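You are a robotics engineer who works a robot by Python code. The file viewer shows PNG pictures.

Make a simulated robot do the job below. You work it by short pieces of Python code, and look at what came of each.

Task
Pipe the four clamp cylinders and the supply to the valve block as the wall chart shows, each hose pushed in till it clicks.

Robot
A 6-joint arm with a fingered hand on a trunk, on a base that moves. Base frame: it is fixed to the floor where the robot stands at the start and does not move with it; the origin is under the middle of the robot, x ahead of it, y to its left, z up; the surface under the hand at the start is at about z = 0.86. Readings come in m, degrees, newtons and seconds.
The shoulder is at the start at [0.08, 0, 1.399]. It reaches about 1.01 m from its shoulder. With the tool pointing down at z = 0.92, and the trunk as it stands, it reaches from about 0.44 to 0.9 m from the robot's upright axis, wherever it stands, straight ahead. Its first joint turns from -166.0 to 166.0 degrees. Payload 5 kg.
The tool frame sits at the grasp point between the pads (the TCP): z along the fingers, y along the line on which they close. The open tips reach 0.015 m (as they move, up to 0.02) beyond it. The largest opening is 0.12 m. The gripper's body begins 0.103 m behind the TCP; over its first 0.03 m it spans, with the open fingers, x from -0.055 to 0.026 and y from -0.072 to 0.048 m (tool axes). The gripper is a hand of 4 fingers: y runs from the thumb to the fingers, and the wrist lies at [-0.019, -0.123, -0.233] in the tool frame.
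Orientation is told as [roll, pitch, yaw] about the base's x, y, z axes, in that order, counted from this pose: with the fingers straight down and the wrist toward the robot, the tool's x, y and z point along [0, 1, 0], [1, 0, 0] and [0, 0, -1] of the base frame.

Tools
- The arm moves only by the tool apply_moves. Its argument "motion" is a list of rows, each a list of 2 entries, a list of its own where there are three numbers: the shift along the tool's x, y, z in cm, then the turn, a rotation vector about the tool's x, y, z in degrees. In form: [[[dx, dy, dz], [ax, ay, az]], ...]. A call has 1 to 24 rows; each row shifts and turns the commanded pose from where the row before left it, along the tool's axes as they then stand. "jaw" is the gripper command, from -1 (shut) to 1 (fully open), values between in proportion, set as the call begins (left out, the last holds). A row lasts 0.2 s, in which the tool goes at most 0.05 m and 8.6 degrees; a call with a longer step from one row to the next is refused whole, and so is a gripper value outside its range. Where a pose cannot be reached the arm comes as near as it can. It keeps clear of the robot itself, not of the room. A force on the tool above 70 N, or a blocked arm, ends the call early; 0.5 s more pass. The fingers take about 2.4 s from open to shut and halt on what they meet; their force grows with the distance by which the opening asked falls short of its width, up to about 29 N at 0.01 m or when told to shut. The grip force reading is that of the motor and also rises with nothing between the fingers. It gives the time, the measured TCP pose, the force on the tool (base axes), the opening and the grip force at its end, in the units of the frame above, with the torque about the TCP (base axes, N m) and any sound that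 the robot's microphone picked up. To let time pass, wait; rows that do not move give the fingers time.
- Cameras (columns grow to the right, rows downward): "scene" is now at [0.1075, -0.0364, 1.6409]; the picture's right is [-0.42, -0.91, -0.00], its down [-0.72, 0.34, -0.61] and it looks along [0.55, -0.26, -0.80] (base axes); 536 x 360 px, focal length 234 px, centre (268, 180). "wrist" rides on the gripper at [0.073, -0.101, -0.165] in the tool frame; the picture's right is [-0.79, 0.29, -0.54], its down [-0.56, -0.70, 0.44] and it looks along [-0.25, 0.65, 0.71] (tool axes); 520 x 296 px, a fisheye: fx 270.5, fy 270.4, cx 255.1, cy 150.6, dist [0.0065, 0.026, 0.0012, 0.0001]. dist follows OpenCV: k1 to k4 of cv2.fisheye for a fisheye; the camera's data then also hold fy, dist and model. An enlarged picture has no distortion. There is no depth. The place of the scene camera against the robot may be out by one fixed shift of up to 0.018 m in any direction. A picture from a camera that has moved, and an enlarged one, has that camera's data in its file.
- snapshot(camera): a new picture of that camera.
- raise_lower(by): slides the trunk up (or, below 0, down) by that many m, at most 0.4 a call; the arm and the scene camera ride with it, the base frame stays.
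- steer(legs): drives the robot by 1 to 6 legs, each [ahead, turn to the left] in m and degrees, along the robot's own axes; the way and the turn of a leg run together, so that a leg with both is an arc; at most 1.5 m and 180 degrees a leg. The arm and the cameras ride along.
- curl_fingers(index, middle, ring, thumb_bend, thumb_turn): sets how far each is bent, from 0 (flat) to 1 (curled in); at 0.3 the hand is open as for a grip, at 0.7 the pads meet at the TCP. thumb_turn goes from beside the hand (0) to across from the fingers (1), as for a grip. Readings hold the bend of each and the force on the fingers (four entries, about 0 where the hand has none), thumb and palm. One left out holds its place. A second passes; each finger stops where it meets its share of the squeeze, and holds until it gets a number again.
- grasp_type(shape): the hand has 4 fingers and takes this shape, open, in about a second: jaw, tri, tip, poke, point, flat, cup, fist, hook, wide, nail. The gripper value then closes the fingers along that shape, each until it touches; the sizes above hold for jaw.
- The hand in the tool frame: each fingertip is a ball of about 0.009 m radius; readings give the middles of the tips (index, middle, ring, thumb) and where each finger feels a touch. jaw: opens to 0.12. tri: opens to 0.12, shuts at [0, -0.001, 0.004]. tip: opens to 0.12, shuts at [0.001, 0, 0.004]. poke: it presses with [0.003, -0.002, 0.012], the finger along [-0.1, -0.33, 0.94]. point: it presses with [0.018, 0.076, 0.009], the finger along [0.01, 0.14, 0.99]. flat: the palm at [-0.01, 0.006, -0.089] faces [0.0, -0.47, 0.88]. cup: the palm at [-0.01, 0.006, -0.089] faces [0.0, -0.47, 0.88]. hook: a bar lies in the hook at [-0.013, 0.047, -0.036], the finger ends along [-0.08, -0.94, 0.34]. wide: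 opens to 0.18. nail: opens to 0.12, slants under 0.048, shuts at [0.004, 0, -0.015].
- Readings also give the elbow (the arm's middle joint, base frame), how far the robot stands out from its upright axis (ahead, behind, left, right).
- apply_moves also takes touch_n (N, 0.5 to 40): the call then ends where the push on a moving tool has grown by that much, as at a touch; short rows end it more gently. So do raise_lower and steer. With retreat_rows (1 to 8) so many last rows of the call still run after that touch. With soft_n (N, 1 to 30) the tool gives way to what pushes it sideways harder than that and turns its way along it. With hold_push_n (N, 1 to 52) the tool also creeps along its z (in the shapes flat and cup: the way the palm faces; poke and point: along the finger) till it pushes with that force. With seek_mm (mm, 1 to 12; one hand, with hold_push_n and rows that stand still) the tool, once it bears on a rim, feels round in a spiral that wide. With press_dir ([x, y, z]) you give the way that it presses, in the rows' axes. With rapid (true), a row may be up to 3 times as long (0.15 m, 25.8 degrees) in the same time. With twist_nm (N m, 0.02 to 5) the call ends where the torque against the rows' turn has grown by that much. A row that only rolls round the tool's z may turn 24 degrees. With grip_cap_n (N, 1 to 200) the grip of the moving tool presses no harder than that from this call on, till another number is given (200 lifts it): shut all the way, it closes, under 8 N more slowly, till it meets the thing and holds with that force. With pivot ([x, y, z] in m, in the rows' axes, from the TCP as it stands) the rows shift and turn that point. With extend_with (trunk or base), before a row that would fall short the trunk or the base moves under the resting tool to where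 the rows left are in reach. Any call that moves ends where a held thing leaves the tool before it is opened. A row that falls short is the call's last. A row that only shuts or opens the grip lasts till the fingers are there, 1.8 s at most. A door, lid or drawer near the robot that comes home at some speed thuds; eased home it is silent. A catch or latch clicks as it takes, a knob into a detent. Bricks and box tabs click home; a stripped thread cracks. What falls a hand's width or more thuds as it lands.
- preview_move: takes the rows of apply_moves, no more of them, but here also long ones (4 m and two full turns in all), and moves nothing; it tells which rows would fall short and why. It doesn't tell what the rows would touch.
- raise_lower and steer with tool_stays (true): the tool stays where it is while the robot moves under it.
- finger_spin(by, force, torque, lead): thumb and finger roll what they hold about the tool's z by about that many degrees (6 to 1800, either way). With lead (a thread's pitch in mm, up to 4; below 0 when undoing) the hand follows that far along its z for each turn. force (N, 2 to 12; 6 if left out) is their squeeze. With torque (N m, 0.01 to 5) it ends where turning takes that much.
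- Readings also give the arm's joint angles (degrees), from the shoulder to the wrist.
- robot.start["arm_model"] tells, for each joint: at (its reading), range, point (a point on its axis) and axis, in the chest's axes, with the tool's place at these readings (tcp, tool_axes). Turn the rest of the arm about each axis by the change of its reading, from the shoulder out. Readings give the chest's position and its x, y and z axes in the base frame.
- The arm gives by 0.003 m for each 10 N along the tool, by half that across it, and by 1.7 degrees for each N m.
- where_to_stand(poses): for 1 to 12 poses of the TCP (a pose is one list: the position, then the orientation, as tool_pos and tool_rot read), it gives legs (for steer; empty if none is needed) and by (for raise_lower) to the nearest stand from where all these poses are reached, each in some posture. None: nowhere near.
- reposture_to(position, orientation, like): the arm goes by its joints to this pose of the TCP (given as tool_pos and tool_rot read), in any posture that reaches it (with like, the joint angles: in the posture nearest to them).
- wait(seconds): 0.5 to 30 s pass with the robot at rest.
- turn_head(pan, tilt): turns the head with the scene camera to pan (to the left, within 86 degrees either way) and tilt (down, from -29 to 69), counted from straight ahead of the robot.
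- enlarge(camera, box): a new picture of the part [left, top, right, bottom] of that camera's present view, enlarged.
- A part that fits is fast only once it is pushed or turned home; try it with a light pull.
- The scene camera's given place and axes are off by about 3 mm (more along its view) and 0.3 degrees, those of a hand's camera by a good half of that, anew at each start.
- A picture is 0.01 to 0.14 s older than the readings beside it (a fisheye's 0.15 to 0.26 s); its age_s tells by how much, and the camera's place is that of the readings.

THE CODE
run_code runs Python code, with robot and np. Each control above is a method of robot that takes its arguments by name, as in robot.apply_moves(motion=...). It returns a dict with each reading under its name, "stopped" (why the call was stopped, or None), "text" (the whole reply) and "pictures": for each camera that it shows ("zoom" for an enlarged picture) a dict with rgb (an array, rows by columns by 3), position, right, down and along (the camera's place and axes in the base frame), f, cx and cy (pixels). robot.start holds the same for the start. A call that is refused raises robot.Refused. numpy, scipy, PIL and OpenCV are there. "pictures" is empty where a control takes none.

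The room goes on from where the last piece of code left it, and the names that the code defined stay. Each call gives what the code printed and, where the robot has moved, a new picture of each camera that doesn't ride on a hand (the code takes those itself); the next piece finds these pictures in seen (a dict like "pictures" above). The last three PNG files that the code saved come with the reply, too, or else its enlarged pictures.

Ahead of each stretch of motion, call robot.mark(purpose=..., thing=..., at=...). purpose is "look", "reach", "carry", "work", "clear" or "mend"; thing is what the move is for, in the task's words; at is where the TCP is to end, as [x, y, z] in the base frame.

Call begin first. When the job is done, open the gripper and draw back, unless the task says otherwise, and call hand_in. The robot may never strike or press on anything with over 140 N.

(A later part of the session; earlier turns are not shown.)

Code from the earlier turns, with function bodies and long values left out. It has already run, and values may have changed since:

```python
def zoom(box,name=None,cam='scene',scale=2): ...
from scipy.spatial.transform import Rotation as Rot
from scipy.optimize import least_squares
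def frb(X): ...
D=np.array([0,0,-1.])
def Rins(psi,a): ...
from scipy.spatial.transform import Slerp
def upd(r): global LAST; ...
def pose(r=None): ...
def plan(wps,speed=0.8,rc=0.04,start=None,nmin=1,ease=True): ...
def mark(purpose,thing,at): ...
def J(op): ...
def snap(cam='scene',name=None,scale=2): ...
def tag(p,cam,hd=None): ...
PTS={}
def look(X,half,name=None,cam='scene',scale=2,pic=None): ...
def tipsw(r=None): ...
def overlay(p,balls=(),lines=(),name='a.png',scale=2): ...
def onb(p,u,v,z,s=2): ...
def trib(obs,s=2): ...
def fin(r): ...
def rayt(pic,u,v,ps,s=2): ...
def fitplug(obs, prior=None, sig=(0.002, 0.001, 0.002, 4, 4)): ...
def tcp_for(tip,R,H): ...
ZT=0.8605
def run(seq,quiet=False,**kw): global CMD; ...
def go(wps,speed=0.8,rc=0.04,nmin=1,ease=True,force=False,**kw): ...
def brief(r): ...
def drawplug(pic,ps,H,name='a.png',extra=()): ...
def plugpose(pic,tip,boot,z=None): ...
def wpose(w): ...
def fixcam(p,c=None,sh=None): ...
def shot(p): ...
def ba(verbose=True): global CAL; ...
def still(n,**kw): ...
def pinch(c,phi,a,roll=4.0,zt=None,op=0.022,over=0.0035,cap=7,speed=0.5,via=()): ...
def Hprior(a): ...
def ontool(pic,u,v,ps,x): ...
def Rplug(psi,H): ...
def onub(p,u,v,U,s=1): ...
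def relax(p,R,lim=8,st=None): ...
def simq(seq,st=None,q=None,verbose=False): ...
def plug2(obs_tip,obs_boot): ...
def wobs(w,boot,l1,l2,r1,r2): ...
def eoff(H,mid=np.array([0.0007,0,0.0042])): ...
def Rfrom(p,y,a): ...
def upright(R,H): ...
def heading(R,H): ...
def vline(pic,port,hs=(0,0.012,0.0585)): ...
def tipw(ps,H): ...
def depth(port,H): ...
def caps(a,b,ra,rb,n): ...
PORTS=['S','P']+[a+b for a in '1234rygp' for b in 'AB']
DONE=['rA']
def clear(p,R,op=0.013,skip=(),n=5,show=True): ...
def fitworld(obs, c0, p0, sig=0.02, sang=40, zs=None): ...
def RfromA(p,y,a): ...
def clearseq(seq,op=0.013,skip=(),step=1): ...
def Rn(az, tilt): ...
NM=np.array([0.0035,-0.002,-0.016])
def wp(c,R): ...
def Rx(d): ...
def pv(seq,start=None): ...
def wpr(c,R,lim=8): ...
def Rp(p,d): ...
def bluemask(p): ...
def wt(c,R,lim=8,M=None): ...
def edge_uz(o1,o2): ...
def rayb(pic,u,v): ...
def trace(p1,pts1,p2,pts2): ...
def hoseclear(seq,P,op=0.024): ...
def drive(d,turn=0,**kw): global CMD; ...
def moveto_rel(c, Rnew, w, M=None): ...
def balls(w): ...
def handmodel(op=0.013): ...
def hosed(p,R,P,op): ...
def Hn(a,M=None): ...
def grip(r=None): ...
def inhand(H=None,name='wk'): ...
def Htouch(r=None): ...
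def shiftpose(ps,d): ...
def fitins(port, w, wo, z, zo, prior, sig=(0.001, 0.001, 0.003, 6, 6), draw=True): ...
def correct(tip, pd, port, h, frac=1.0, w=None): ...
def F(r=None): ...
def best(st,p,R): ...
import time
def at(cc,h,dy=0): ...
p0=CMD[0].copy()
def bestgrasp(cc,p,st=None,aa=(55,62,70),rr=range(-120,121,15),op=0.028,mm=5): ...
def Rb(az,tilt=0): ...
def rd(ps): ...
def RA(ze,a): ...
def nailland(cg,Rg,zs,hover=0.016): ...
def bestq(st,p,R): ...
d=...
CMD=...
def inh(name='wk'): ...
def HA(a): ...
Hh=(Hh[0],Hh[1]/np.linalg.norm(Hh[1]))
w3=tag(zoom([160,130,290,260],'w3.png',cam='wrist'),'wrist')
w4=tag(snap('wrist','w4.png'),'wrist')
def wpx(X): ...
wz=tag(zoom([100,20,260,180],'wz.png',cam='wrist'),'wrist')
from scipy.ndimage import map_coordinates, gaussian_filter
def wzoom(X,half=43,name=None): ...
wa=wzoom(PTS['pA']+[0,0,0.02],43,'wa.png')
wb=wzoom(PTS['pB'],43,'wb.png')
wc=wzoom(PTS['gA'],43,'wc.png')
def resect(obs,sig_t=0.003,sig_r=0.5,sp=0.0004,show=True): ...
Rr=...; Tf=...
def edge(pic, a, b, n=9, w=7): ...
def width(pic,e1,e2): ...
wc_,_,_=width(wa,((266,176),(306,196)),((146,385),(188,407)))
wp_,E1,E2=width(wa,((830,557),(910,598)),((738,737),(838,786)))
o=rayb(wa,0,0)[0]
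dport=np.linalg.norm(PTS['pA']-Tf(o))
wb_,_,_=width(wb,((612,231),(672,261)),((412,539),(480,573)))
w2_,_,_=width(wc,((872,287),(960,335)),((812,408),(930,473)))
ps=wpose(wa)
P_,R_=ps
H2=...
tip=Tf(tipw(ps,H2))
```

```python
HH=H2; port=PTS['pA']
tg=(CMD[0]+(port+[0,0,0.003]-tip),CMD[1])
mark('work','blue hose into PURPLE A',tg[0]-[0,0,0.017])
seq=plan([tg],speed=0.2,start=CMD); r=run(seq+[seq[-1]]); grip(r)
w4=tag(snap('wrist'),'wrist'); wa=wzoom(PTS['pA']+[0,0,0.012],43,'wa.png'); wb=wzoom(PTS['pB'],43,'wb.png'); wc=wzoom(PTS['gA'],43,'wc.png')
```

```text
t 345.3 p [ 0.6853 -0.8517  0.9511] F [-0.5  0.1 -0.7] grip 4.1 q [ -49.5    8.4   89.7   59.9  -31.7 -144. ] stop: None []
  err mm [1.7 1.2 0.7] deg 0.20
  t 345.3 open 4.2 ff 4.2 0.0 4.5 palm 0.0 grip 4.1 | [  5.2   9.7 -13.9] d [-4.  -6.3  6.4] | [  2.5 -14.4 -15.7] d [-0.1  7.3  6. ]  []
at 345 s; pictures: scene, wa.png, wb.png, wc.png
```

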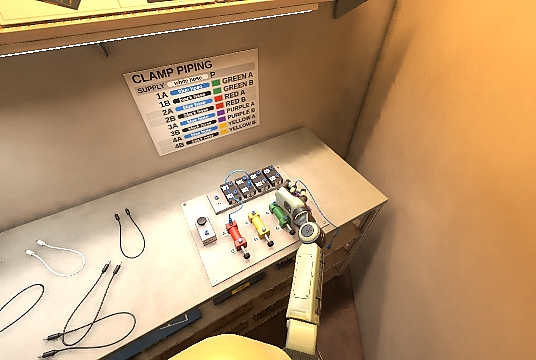

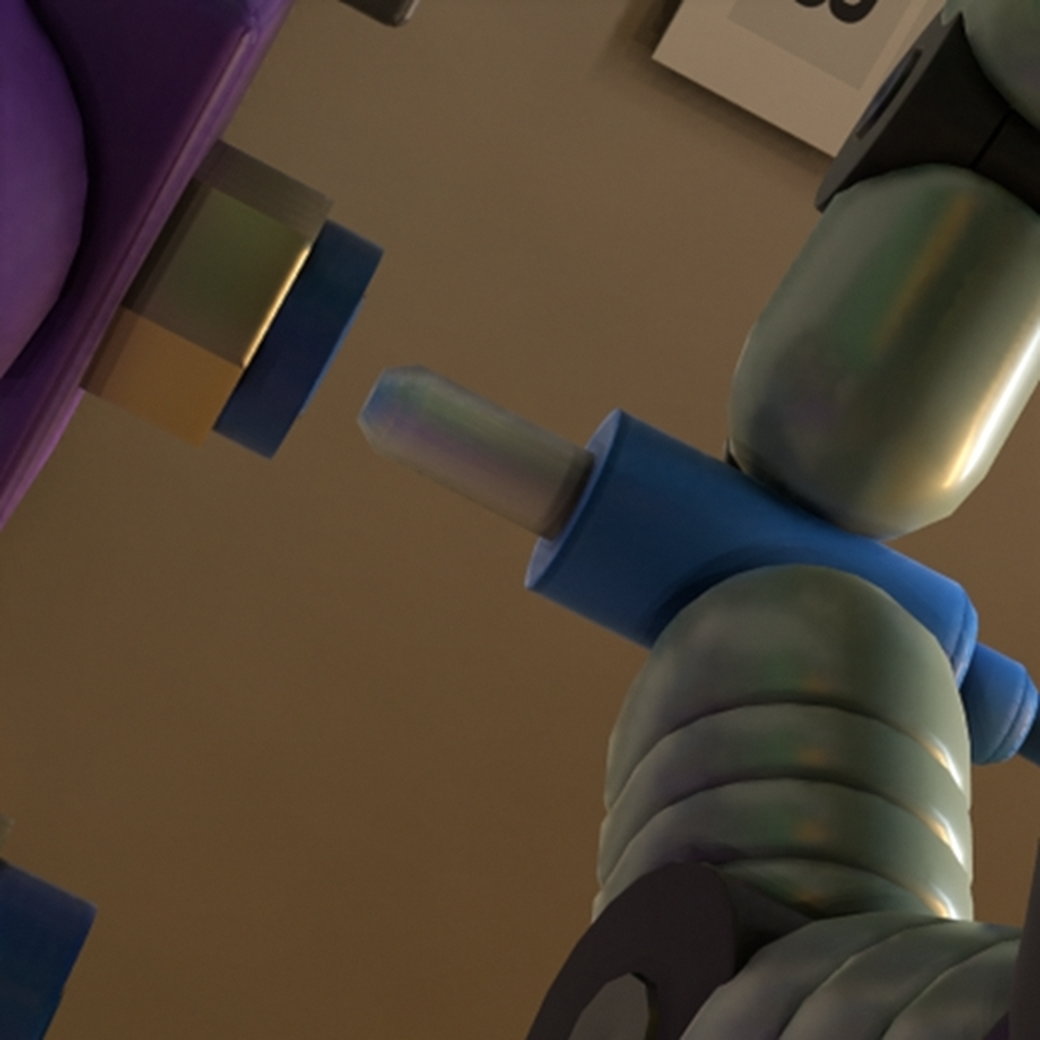

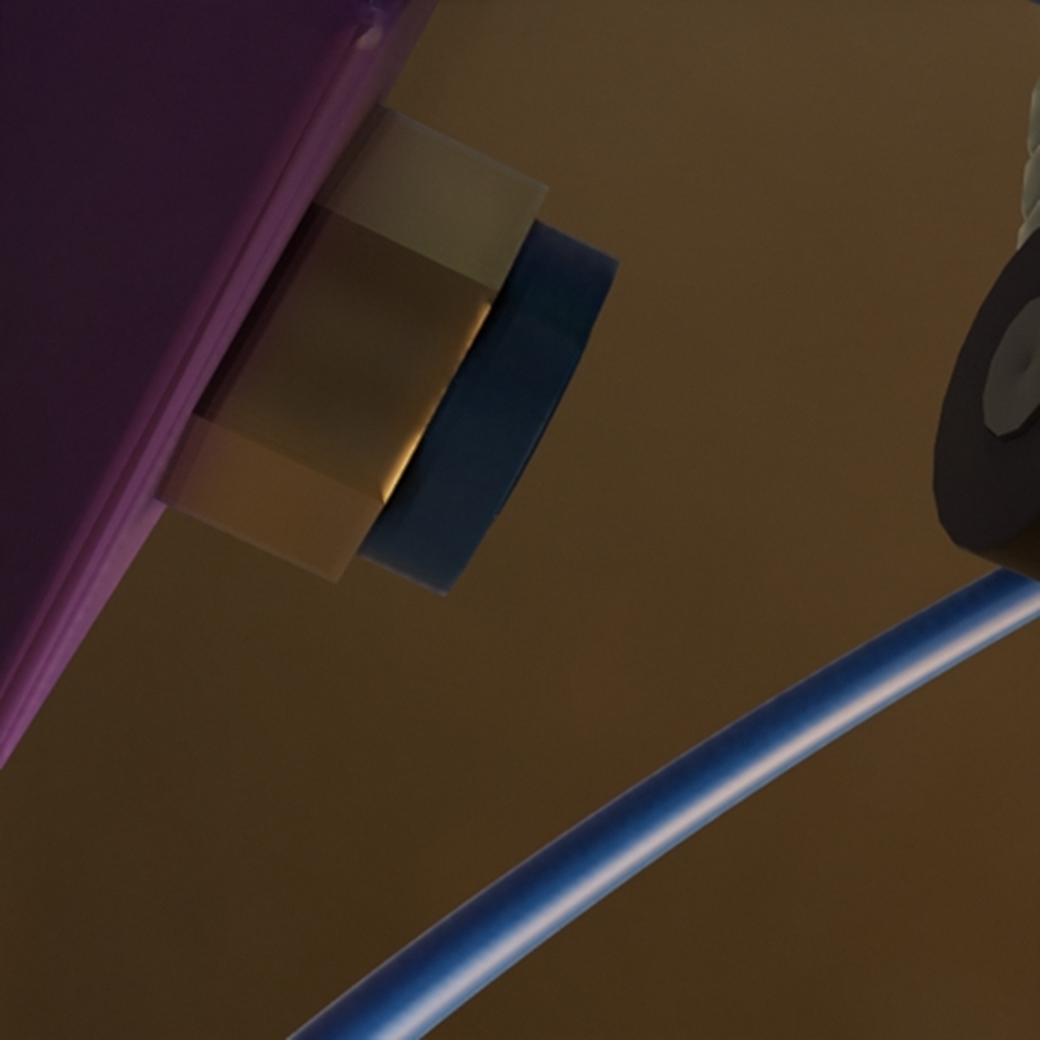

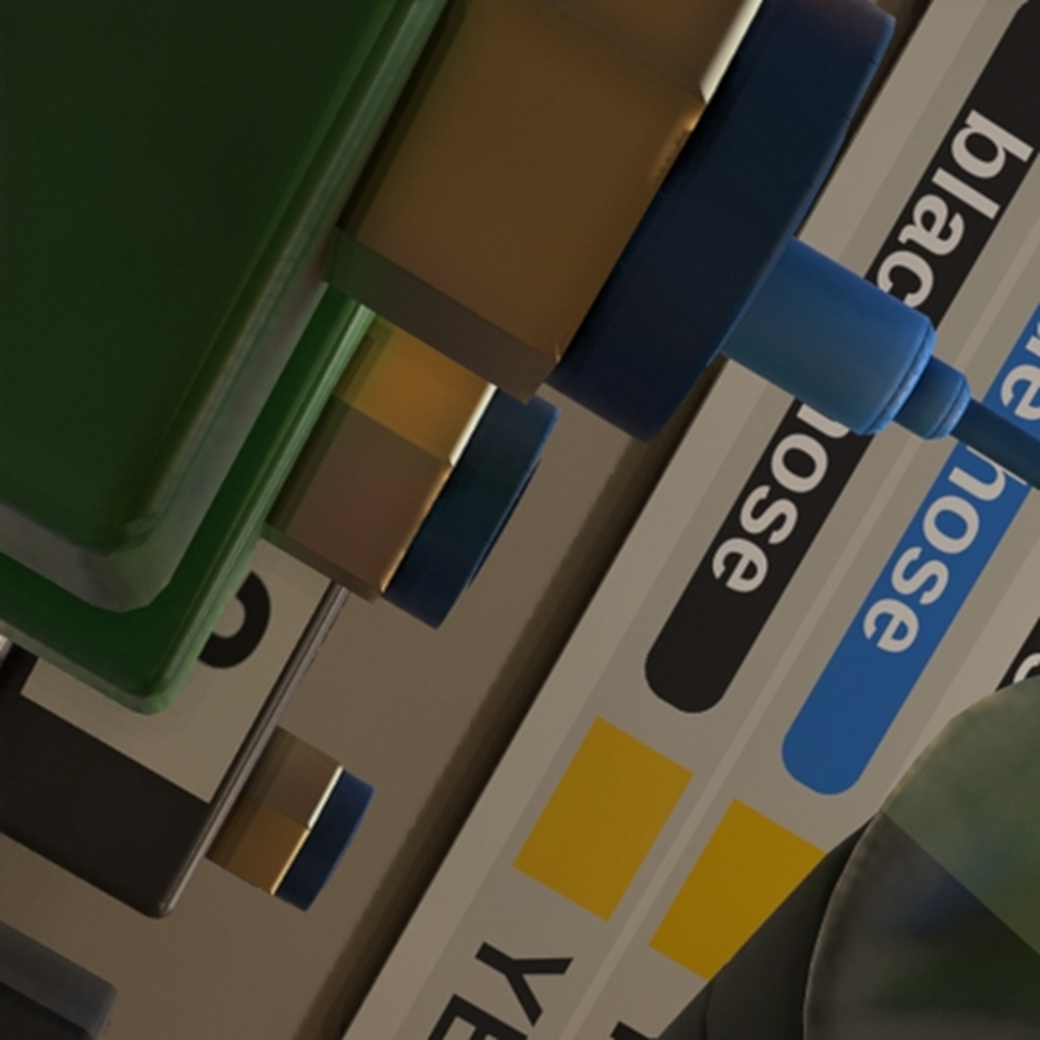

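```python
Tf,Rr=resect([(wa,'pA',327.5,355),(wb,'pB',533,429.5),(wc,'gA',499,519),(wc,'gB',773.5,230),(wc,'3A',341,849)])
wc_,_,_=width(wa,((336,224),(376,246)),((224,434),(264,455))); wp_,E1,E2=width(wa,((630,413),(715,458)),((535,591),(640,642)))
o=rayb(wa,0,0)[0]; print('dist port by size',0.01426/wc_,'by resection',np.linalg.norm(port-Tf(o)),'plug by size',0.0122/wp_)
ps=wpose(wa); P_,R_=ps
H2=fitplug([(wa,ps,'pt',372,396,0.0465),(wa,ps,'pt',572,498,0.032),(wa,ps,'pt',1027,728,0.0)]+[(wa,ps,'sil',*q,0.0061) for q in list(E1[::4])+list(E2[::4])],prior=Hh,sig=(0.002,0.001,0.002,5,4))
tip=Tf(tipw(ps,H2)); print('tip-port',np.round((tip-port)*1000,1),'dir',Rr@R_@H2[1],'model dist',np.linalg.norm(P_+R_@(H2[0]+H2[1]*0.009)-o))
d=port-tip; assert np.hypot(d[0],d[1])<0.002
p0=CMD[0]+[d[0],d[1],0]
seq=[(p0+[0,0,-z_],CMD[1]) for z_ in (0.001,0.003,0.005,0.007,0.009,0.011,0.013,0.015)]
r=run(seq,touch_n=3); grip(r); print(F(r),'descended',p0[2]-pose()[0][2])
wa=wzoom(PTS['pA']+[0,0,0.02],43,'wa.png')
```

```text
cam shift mm [ 1.5 -1.5  1.6] sd [0.6 0.5 0.5] rot deg [-0.5  -0.07 -0.23] res [0.8 0.5 0.3 0.2 0.3]
dist port by size 0.19157139597694278 by resection 0.19129337508263702 plug by size 0.19553779641801197
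C [ 0.0047 -0.0032 -0.0105] a 168.9 yaw 0.2 res [-0.2  0.1 -0.1 -0.6 -0.2 -0.1 -0.8  0.5  0.2  0.9 -0.5 -0.1 -0.1  0.   0.  -0.1  0.2  0.   0.1  0. ]
tip-port [ 2.2 -1.5  2.7] dir [ 0.0102 -0.0211 -0.9997] model dist 0.19568578368419665
Traceback (most recent call last):
  File "code198", line 7, in <module>
    d=port-tip; assert np.hypot(d[0],d[1])<0.002
                       ^^^^^^^^^^^^^^^^^^^^^^^^^
AssertionError
at 345 s; pictures: none, as the robot has not moved
```

```python
p0=CMD[0]+[-0.0015,0.0013,0]
seq=[(p0+[0,0,-z_],CMD[1]) for z_ in (0.0005,0.002,0.004,0.006,0.008,0.010,0.012,0.014)]
r=run(seq,touch_n=3); grip(r); print(F(r),'descended',p0[2]-pose()[0][2])
time.sleep(0.25); wa=wzoom(PTS['pA']+[0,0,0.02],43,'wa.png')
```

```text
t 347.4 p [ 0.6825 -0.8492  0.9444] F [-1.5  0.4 -0.5] grip 6.2 q [ -49.4    7.9   89.2   61.2  -31.3 -145.5] stop: stopped in row 7: the force on the tool changed by as much as was asked; the commanded pose now lies on the row's line, as far along as the tool got []
  err mm [0.4 2.4 8. ] deg 0.32
  t 347.4 open 4.7 ff 5.4 0.0 6.6 palm 0.1 grip 6.2 | [  5.2   9.7 -13.9] d [-3.7 -7.   4.9] | [  3.  -14.4 -16.4] d [0.4 7.1 6.5] stopped in row 7: the force on the tool changed by as much as was asked; the commanded pose now lies on the row's line, as far along as the tool got []
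[-1.5  0.4 -0.5] descended 0.005959558553010336
at 347 s; pictures: scene, wa.png
```

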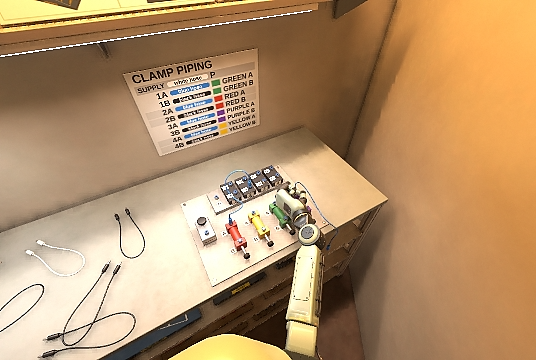

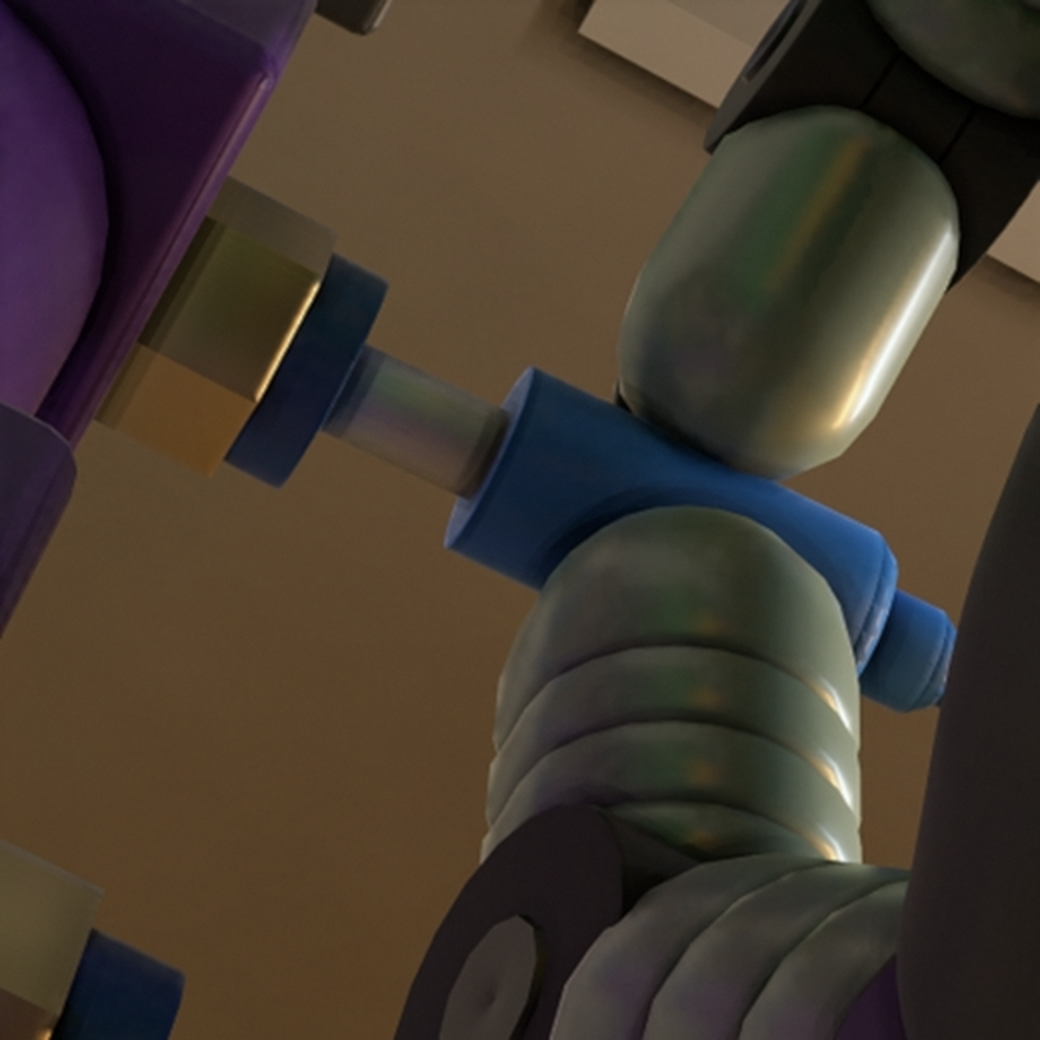

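```python
p0=CMD[0]+[-0.0012,0.0003,0]
seq=[(p0+[0,0,-z_],CMD[1]) for z_ in (0.001,0.003,0.005,0.007,0.009,0.011)]
r=run(seq,touch_n=6); grip(r); print(F(r),'descended',p0[2]-pose()[0][2])
time.sleep(0.25); wa=wzoom(PTS['pA']+[0,0,0.02],43,'wa.png')
```

```text
t 349.4 p [ 0.6818 -0.851   0.9347] F [ 0.8 -1.2  2.3] grip 9.0 q [ -49.3    7.9   87.8   63.4  -30.8 -148.1] stop: stopped in row 6: the force on the tool changed by as much as was asked; the commanded pose now lies on the row's line, as far along as the tool got []
  err mm [ 0.5 -2.1  1.3] deg 0.00
  t 349.4 open 4.4 ff 8.3 0.1 8.7 palm 0.0 grip 9.0 | [  5.2   9.7 -13.9] d [-4.6 -6.4  4.6] | [  3.  -14.4 -16.4] d [-1.6  6.5  6.6] stopped in row 6: the force on the tool changed by as much as was asked; the commanded pose now lies on the row's line, as far along as the tool got []
[ 0.8 -1.2  2.3] descended 0.009700000000000042
at 350 s; pictures: scene, wa.png
```

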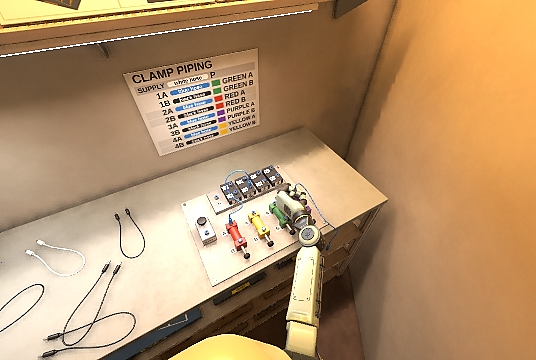

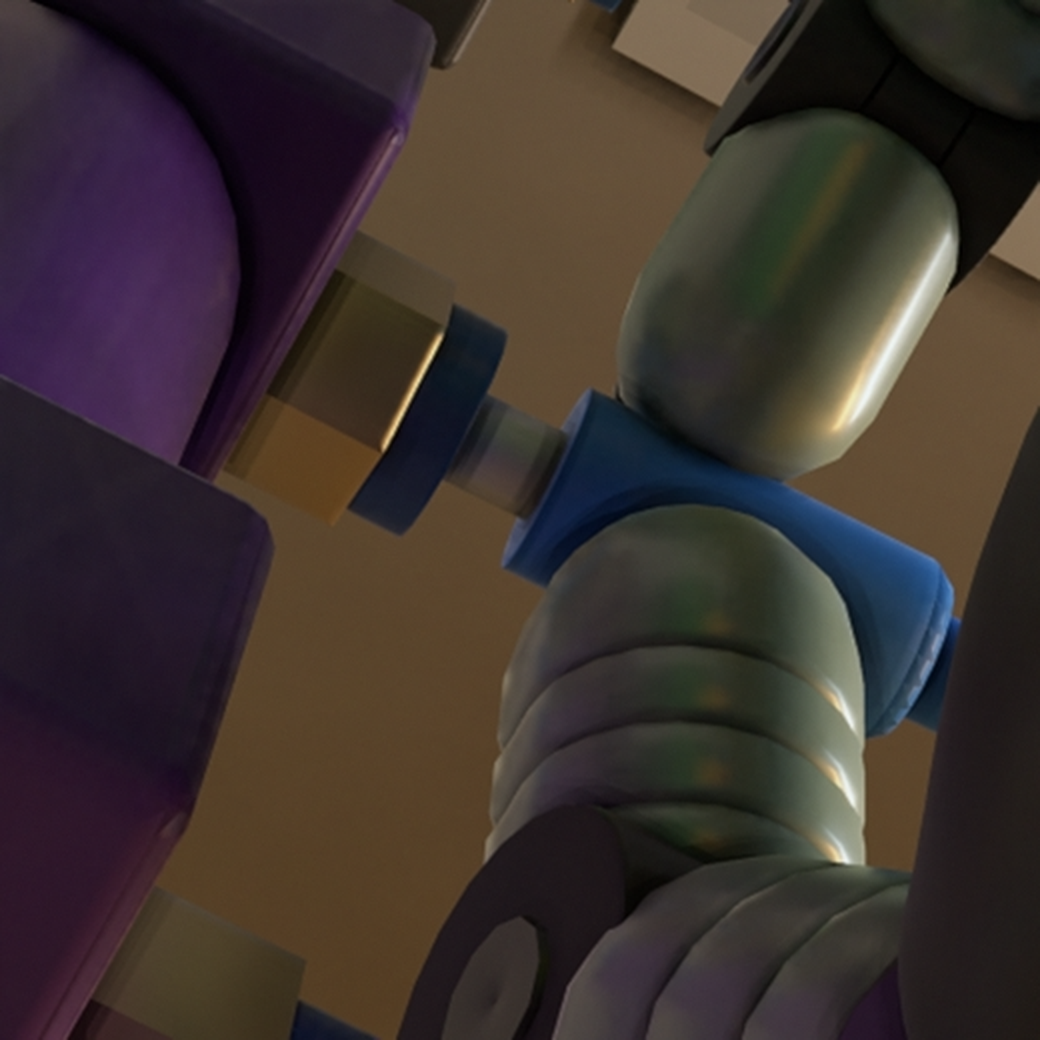

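```python
r=still(2,jaw=-1,grip_cap_n=18); grip(r); print(F(r))
p0=CMD[0].copy()
seq=[(p0+[0,0,-z_],CMD[1]) for z_ in np.arange(1,8)*0.0015]
r=run(seq,touch_n=20); grip(r); print(F(r),'descended',p0[2]-pose()[0][2])
time.sleep(0.25); wa=wzoom(PTS['pA']+[0,0,0.02],43,'wa.png')
```

```text
t 350.1 open 4.3 ff 7.3 0.0 7.8 palm 0.1 grip 8.7 | [  5.2   9.7 -13.9] d [-3.4 -6.   5.2] | [  3.  -14.4 -16.4] d [-1.9  6.1  6.7]  []
[-0.7 -0.1  1.7]
t 352.0 p [ 0.6834 -0.8512  0.929 ] F [-0.7  1.8  6.4] grip 18.1 q [ -49.3    8.    86.1   67.1  -29.8 -151.6] stop: None []
  err mm [ 1.6 -0.2  4.8] deg 0.76
  t 352.0 open 3.3 ff 17.6 0.1 17.3 palm 0.0 grip 18.1 | [  6.2  10.1 -14.7] d [-4.7 -6.2  7.5] | [  1.3 -14.8 -16.1] d [-3.9  6.3  6.4]  []
[-0.7  1.8  6.4] descended 0.005699999999999927
at 352 s; pictures: scene, wa.png
```

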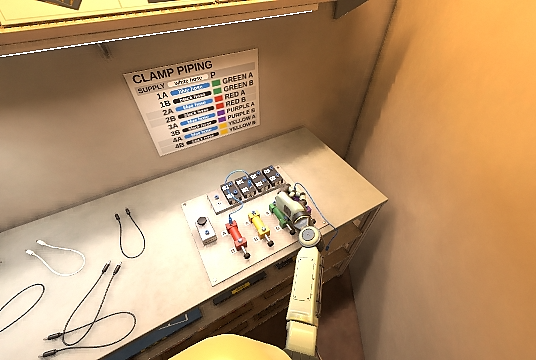

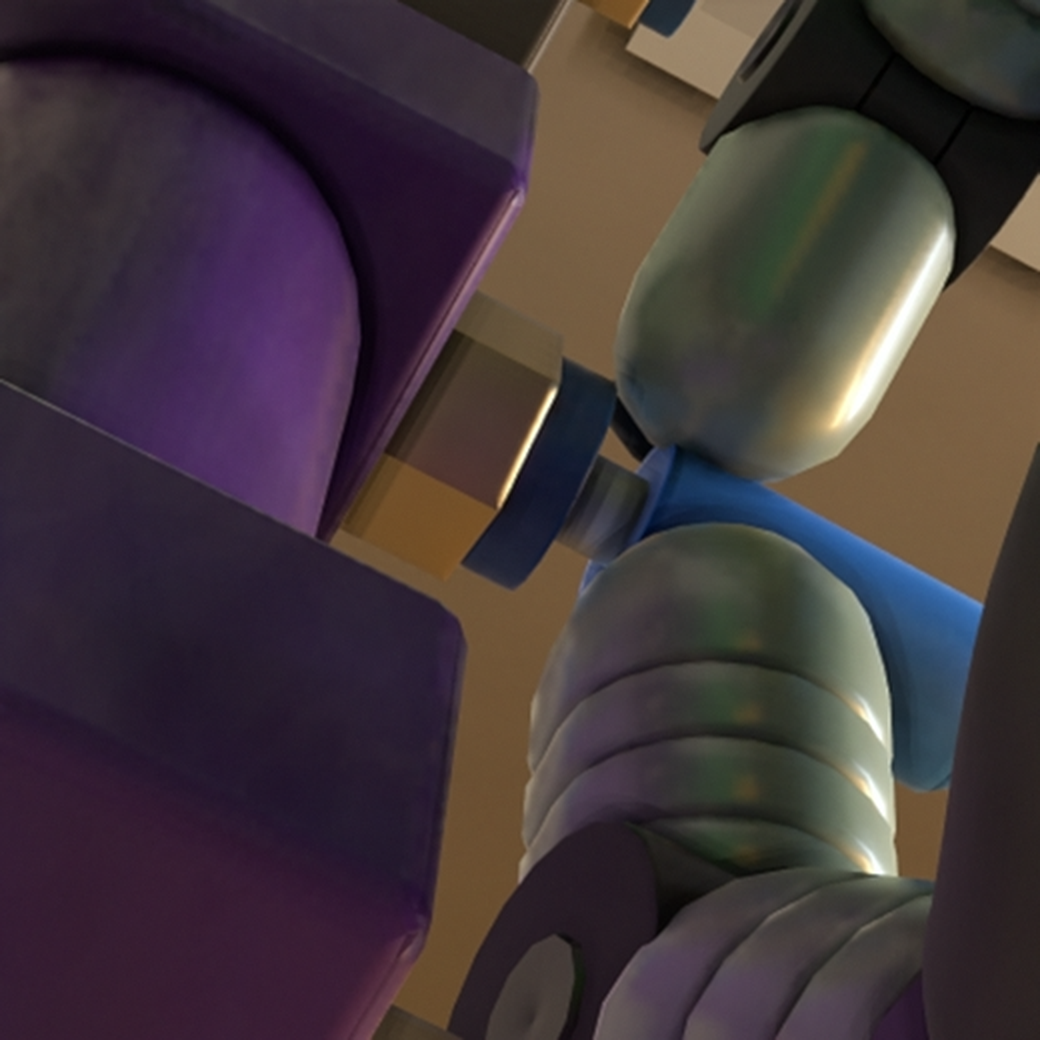

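```python
pa,Ra=pose(); zh=CMD[1][:,2].copy(); zh[2]=0; zh/=np.linalg.norm(zh)
p1=np.array([CMD[0][0],CMD[0][1],pa[2]])
r=run([(p1+[0,0,-0.001],CMD[1])],quiet=True); r=still(3,jaw=J(0.02)); grip(r)
seq=plan([(p1+zh*0.002+[0,0,0.015],CMD[1]),(p1+zh*0.0045+[0,0,0.0305],CMD[1])],speed=0.25,start=CMD); r=run(seq+[seq[-1]]); 
wa=wzoom(PTS['pA']+[0,0,0.028],48,'wa.png'); z3=look(PTS['pA']+[0,0,0.03],32,'z3.png')
```

```text
t 356.1 open 21.6 ff 0.0 0.0 0.1 palm 0.0 grip 0.0 | [  3.8  19.7 -14.6] | [  2.4 -20.4 -15.5]  []
t 357.4 p [ 0.6848 -0.8542  0.9596] F [-0.4  0.  -0.6] grip 0.0 q [ -49.1    8.5   90.9   58.7  -32.6 -142.1] stop: None []
  err mm [0.2 0.4 0.1] deg 0.51
at 357 s; pictures: scene, wa.png, z3.png
```

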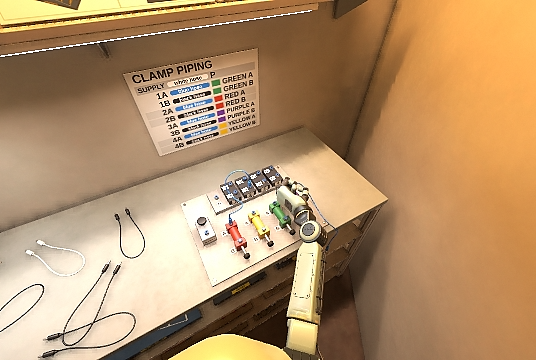

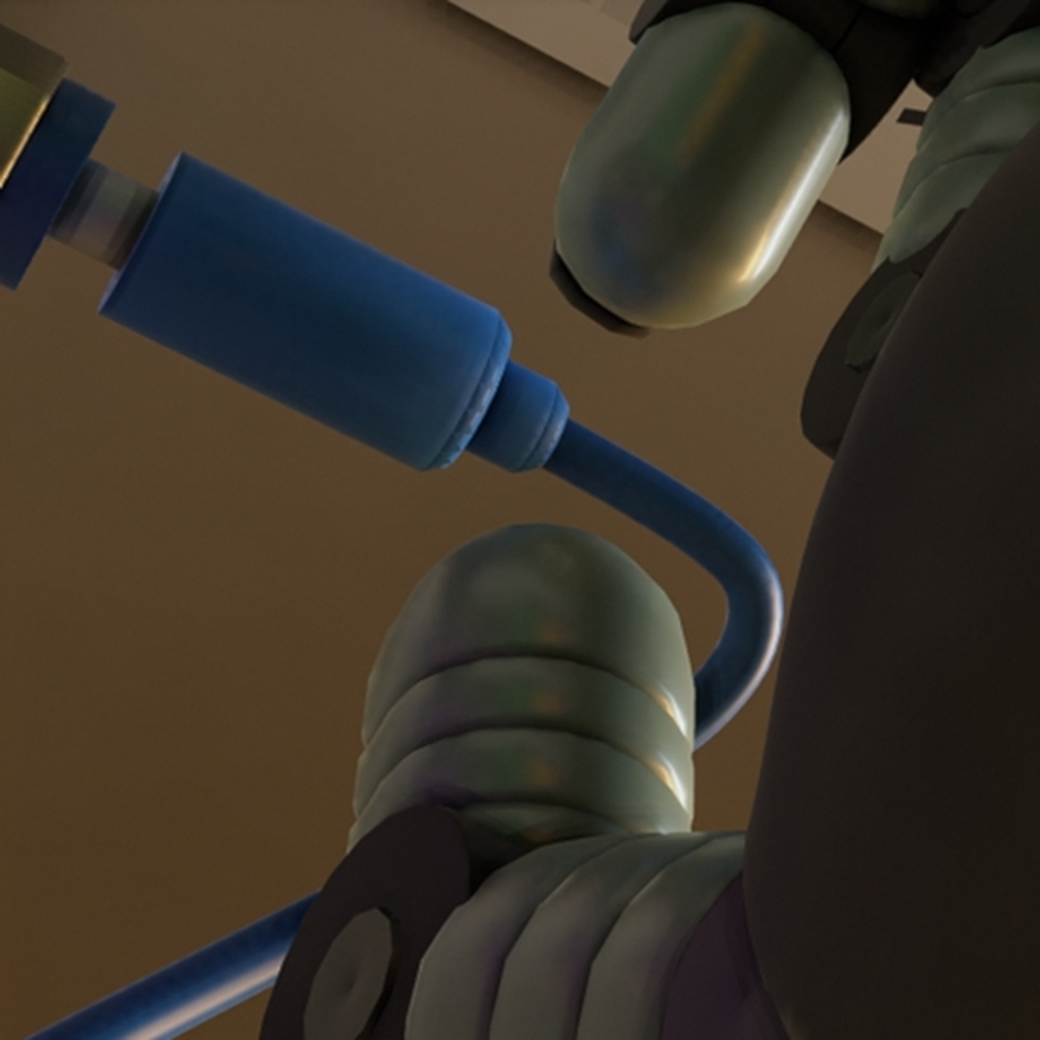

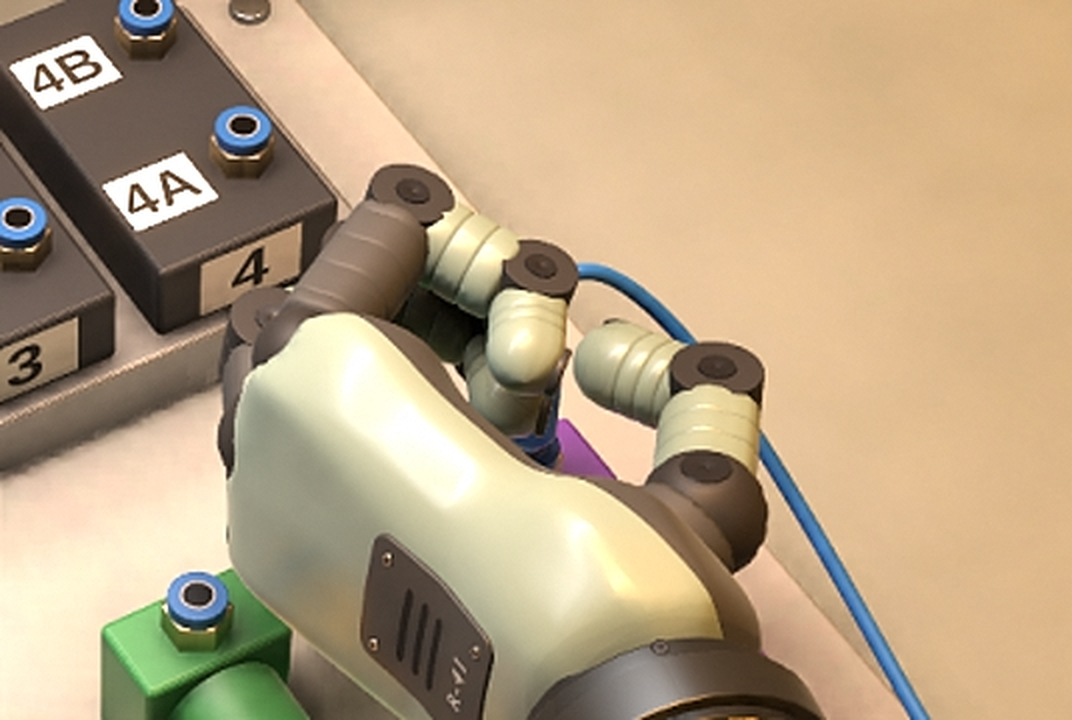

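```python
wp_,E1,E2=width(wa,((195,159),(480,302)),((115,321),(400,459)))
ps=wpose(wa); P_,R_=ps; o=rayb(wa,0,0)[0]; print('dist by size',0.0122/wp_)
pr=(R_.T@(port+[0,0,0.0195]-P_),R_.T@D); print('prior',pr)
H3=fitplug([(wa,ps,'pt',143,234,0.032),(wa,ps,'pt',557,441,0.0)]+[(wa,ps,'sil',*q,0.0061) for q in list(E1[::2])+list(E2[::2])],prior=pr,sig=(0.003,0.003,0.003,2,2))
top=H3[0]+H3[1]*(-0.0015-0.018); print('s=-1.5 in tool',top,'model dist',np.linalg.norm(P_+R_@H3[0]-o),'NM',NM)
```

```text
dist by size 0.19186671847418243
prior (array([ 0.0237, -0.0034, -0.0073]), array([ 0.9841, -0.0024,  0.1774]))
C [ 0.0239 -0.0018 -0.0103] a 169.3 yaw -0.6 res [ 1.   0.5 -0.1 -0.3 -0.2  0.1  0.2 -0.1  0.2 -0.2  0.2  0.1 -0.1  0.1  0.2  0.3  0.1  0.1 -0.  -0.  -0.1]
s=-1.5 in tool [ 0.0047 -0.0016 -0.0139] model dist 0.19239949708745316 NM [ 0.0035 -0.002  -0.016 ]
at 357 s; pictures: none, as the robot has not moved
```

```python
p1=CMD[0]+zh*0.0015
r=run([(p1,CMD[1])]*4,jaw=-1,grip_cap_n=12,quiet=True); grip(r); print(F(r))
seq=[(p1+[0,0,-z_],CMD[1]) for z_ in np.arange(1,9)*0.002]
r=run(seq,touch_n=24); grip(r); print(F(r),'descended',p1[2]-pose()[0][2])
time.sleep(0.25); wa=wzoom(PTS['pA']+[0,0,0.025],48,'wa.png')
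```

```text
t 358.7 open 0.2 ff 1.0 0.0 0.1 palm 0.0 grip 0.7 | [  5.8   6.  -13.7] d [ 7.9 -2.9  1.3] | [  2.6 -11.7 -14.5]  []
[0.1 0.2 0.1]
t 360.5 p [ 0.6868 -0.8559  0.9518] F [ 3.2  2.7 17.4] grip 12.1 q [ -49.3    9.    88.6   61.9  -31.2 -145.4] stop: None [('heard', 'snap')]
  err mm [ 1.3 -0.1  8.3] deg 0.95
  t 360.5 open 0.2 ff 18.4 0.1 1.7 palm 0.1 grip 12.1 | [  7.4   6.  -15.8] d [ 3.6 -5.8  2.8] | [  2.3  -8.9 -17. ] d [8.9 0.9 2. ]  [('heard', 'snap')]
[ 3.2  2.7 17.4] descended 0.00770000000000004
at 361 s; pictures: scene, wa.png
```

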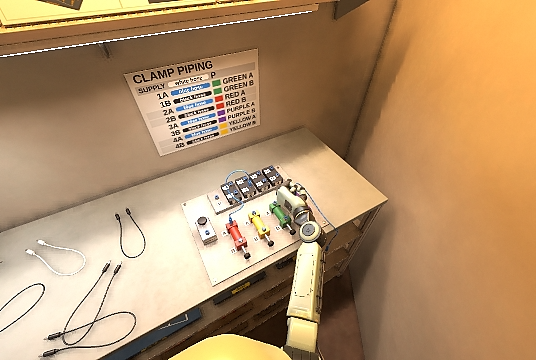

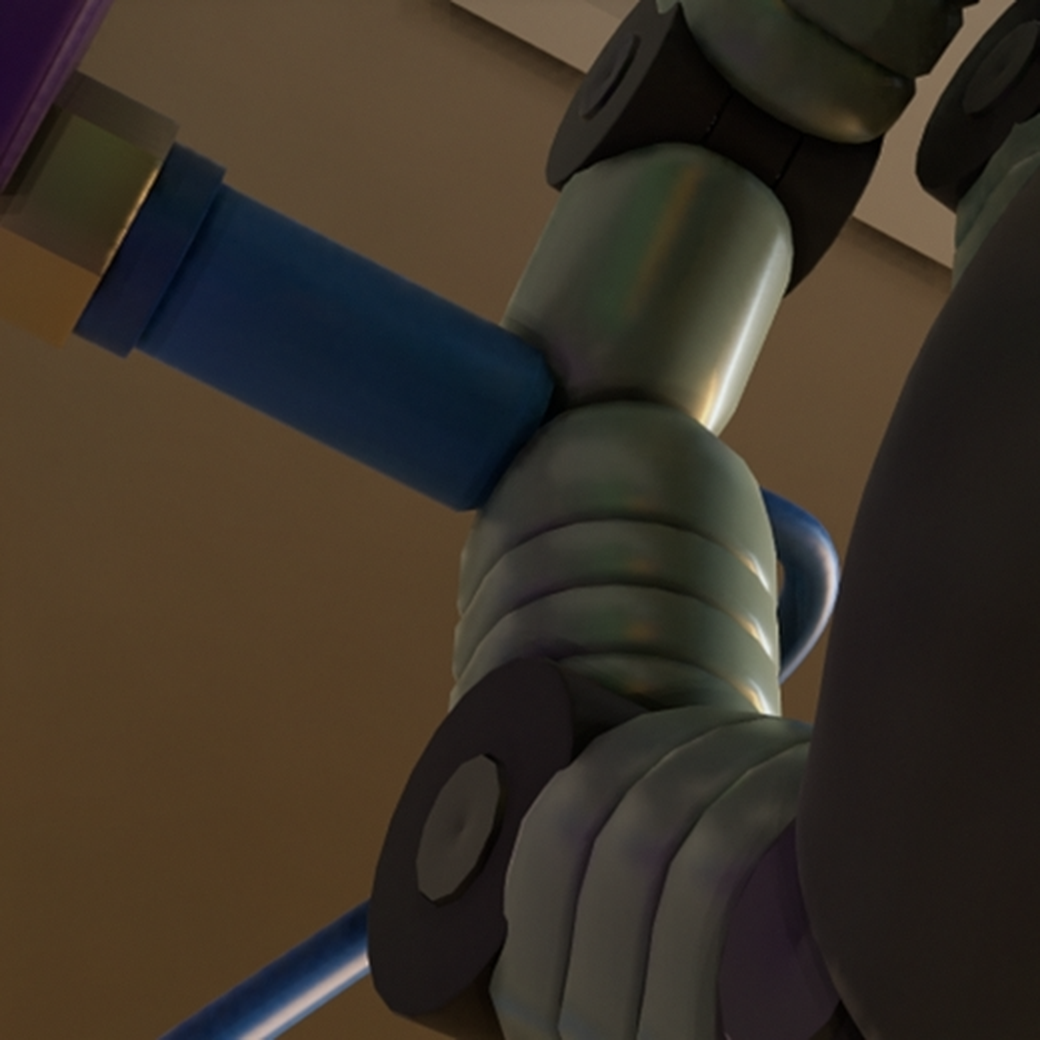

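```python
DONE.append('pA')
pa,Ra=pose(); p1=np.array([CMD[0][0],CMD[0][1],pa[2]])
mark('clear','blue hose at PURPLE A',p1-zh*0.1+[0,0,0.1])
r=run([(p1+[0,0,0.001],CMD[1]),(p1+[0,0,0.004],CMD[1])],jaw=J(0.03),quiet=True)
Rt=Rins(20,62)
W=[(p1-zh*0.045+[0,0,0.015],CMD[1]),(np.array([0.55,-0.76,1.03]),Slerp([0,1],Rot.from_matrix([CMD[1],Rt]))(0.4).as_matrix()),(np.array([0.40,-0.80,0.98]),Slerp([0,1],Rot.from_matrix([CMD[1],Rt]))(0.8).as_matrix())]
seq=plan(W,speed=0.85,rc=0.03,start=CMD); print(simq(seq)); clearseq(seq[2:],0.03)
```

```text
{'n': 18, 'margin': 10.5, 'err': 0.0, 'step': 15.1, 'elbowz': 1.02, 'wristz': 1.159, 'wall': 0.355, 'q': array([-27.8, -10.4, 136.2,  18.1, -73.2,  -5.1])}
  min clearance 53 mm thumb-pBfit at row 0 of 16
at 361 s; pictures: scene
```

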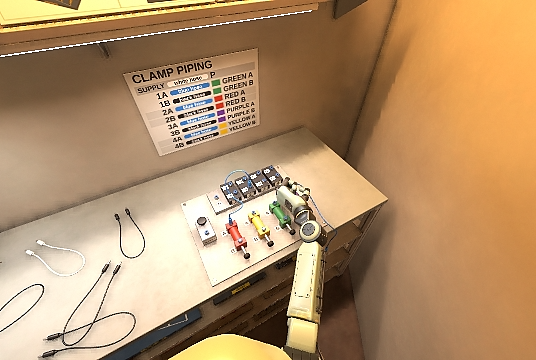

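```python
z3=look(np.array([0.5,-0.9,0.8]),55,'z3.png'); w4=tag(snap('wrist','w4.png'),'wrist')
```

```text
at 361 s; pictures: z3.png, w4.png
```

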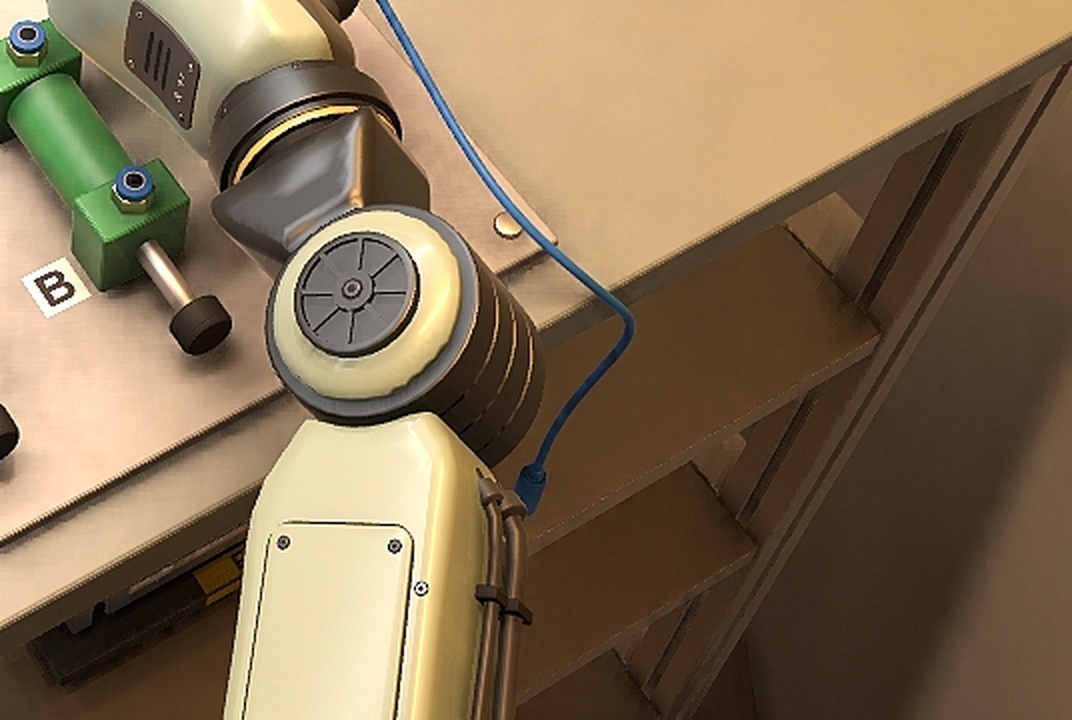

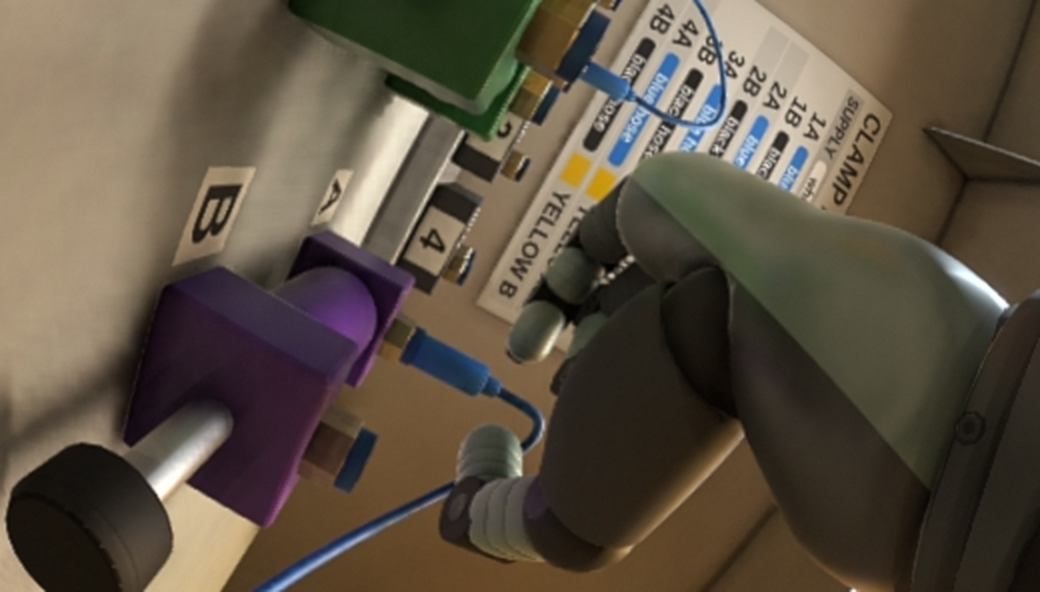

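```python
def onu_(pic,u,v,U):
    o,d=rayb(pic,u,v); return o+d*(U-o[0])/d[0]
print(onb(z3,600,290,ZT+0.003),[onu_(z3,528,492,U) for U in (0.46,0.475,0.49)])
c2=onu_(z3,528,492,0.475)
Rt=Rins(15,60); sl=Slerp([0,1],Rot.from_matrix([CMD[1],Rt]))
W=[(p1-zh*0.045+[0,0,0.018],CMD[1]),(np.array([0.54,-0.79,1.02]),sl(0.35).as_matrix()),(np.array([0.41,-0.88,0.94]),sl(0.8).as_matrix()),(c2+[-0.09,-0.01,0.04],Rt)]
seq=plan(W,speed=0.85,rc=0.04,start=CMD); s_=simq(seq); print(s_); clearseq(seq[2:],0.03); assert s_['margin']>0 and s_['err']<0.002
mark('reach','free end of the blue hose',c2)
r=run(seq)
upd(robot.grasp_type(shape='tri')); SHAPE='tri'
w4=tag(snap('wrist','w4.png'),'wrist'); wa=wzoom(c2,50,'wa.png'); z3=look(c2,32,'z3.png')
```

```text
[ 0.4887 -0.9096  0.8635] [array([ 0.46  , -0.869 ,  0.7811]), array([ 0.475 , -0.8929,  0.731 ]), array([ 0.49  , -0.9167,  0.6809])]
{'n': 23, 'margin': 19.3, 'err': 0.0, 'step': 13.1, 'elbowz': 1.021, 'wristz': 1.118, 'wall': 0.24, 'q': array([-17.2,  -0.4,  92.1,  28.8, -54.1,   2. ])}
  min clearance 52 mm thumb-pBfit at row 0 of 21
t 366.5 p [ 0.386  -0.9024  0.7704] F [ 0.1  0.3 -0.6] grip 0.0 q [-17.   -0.5  91.6  29.9 -53.6   1. ] stop: None []
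  err mm [ 1.   0.5 -0.6] deg 0.59
at 368 s; pictures: scene, w4.png, wa.png, z3.png
```

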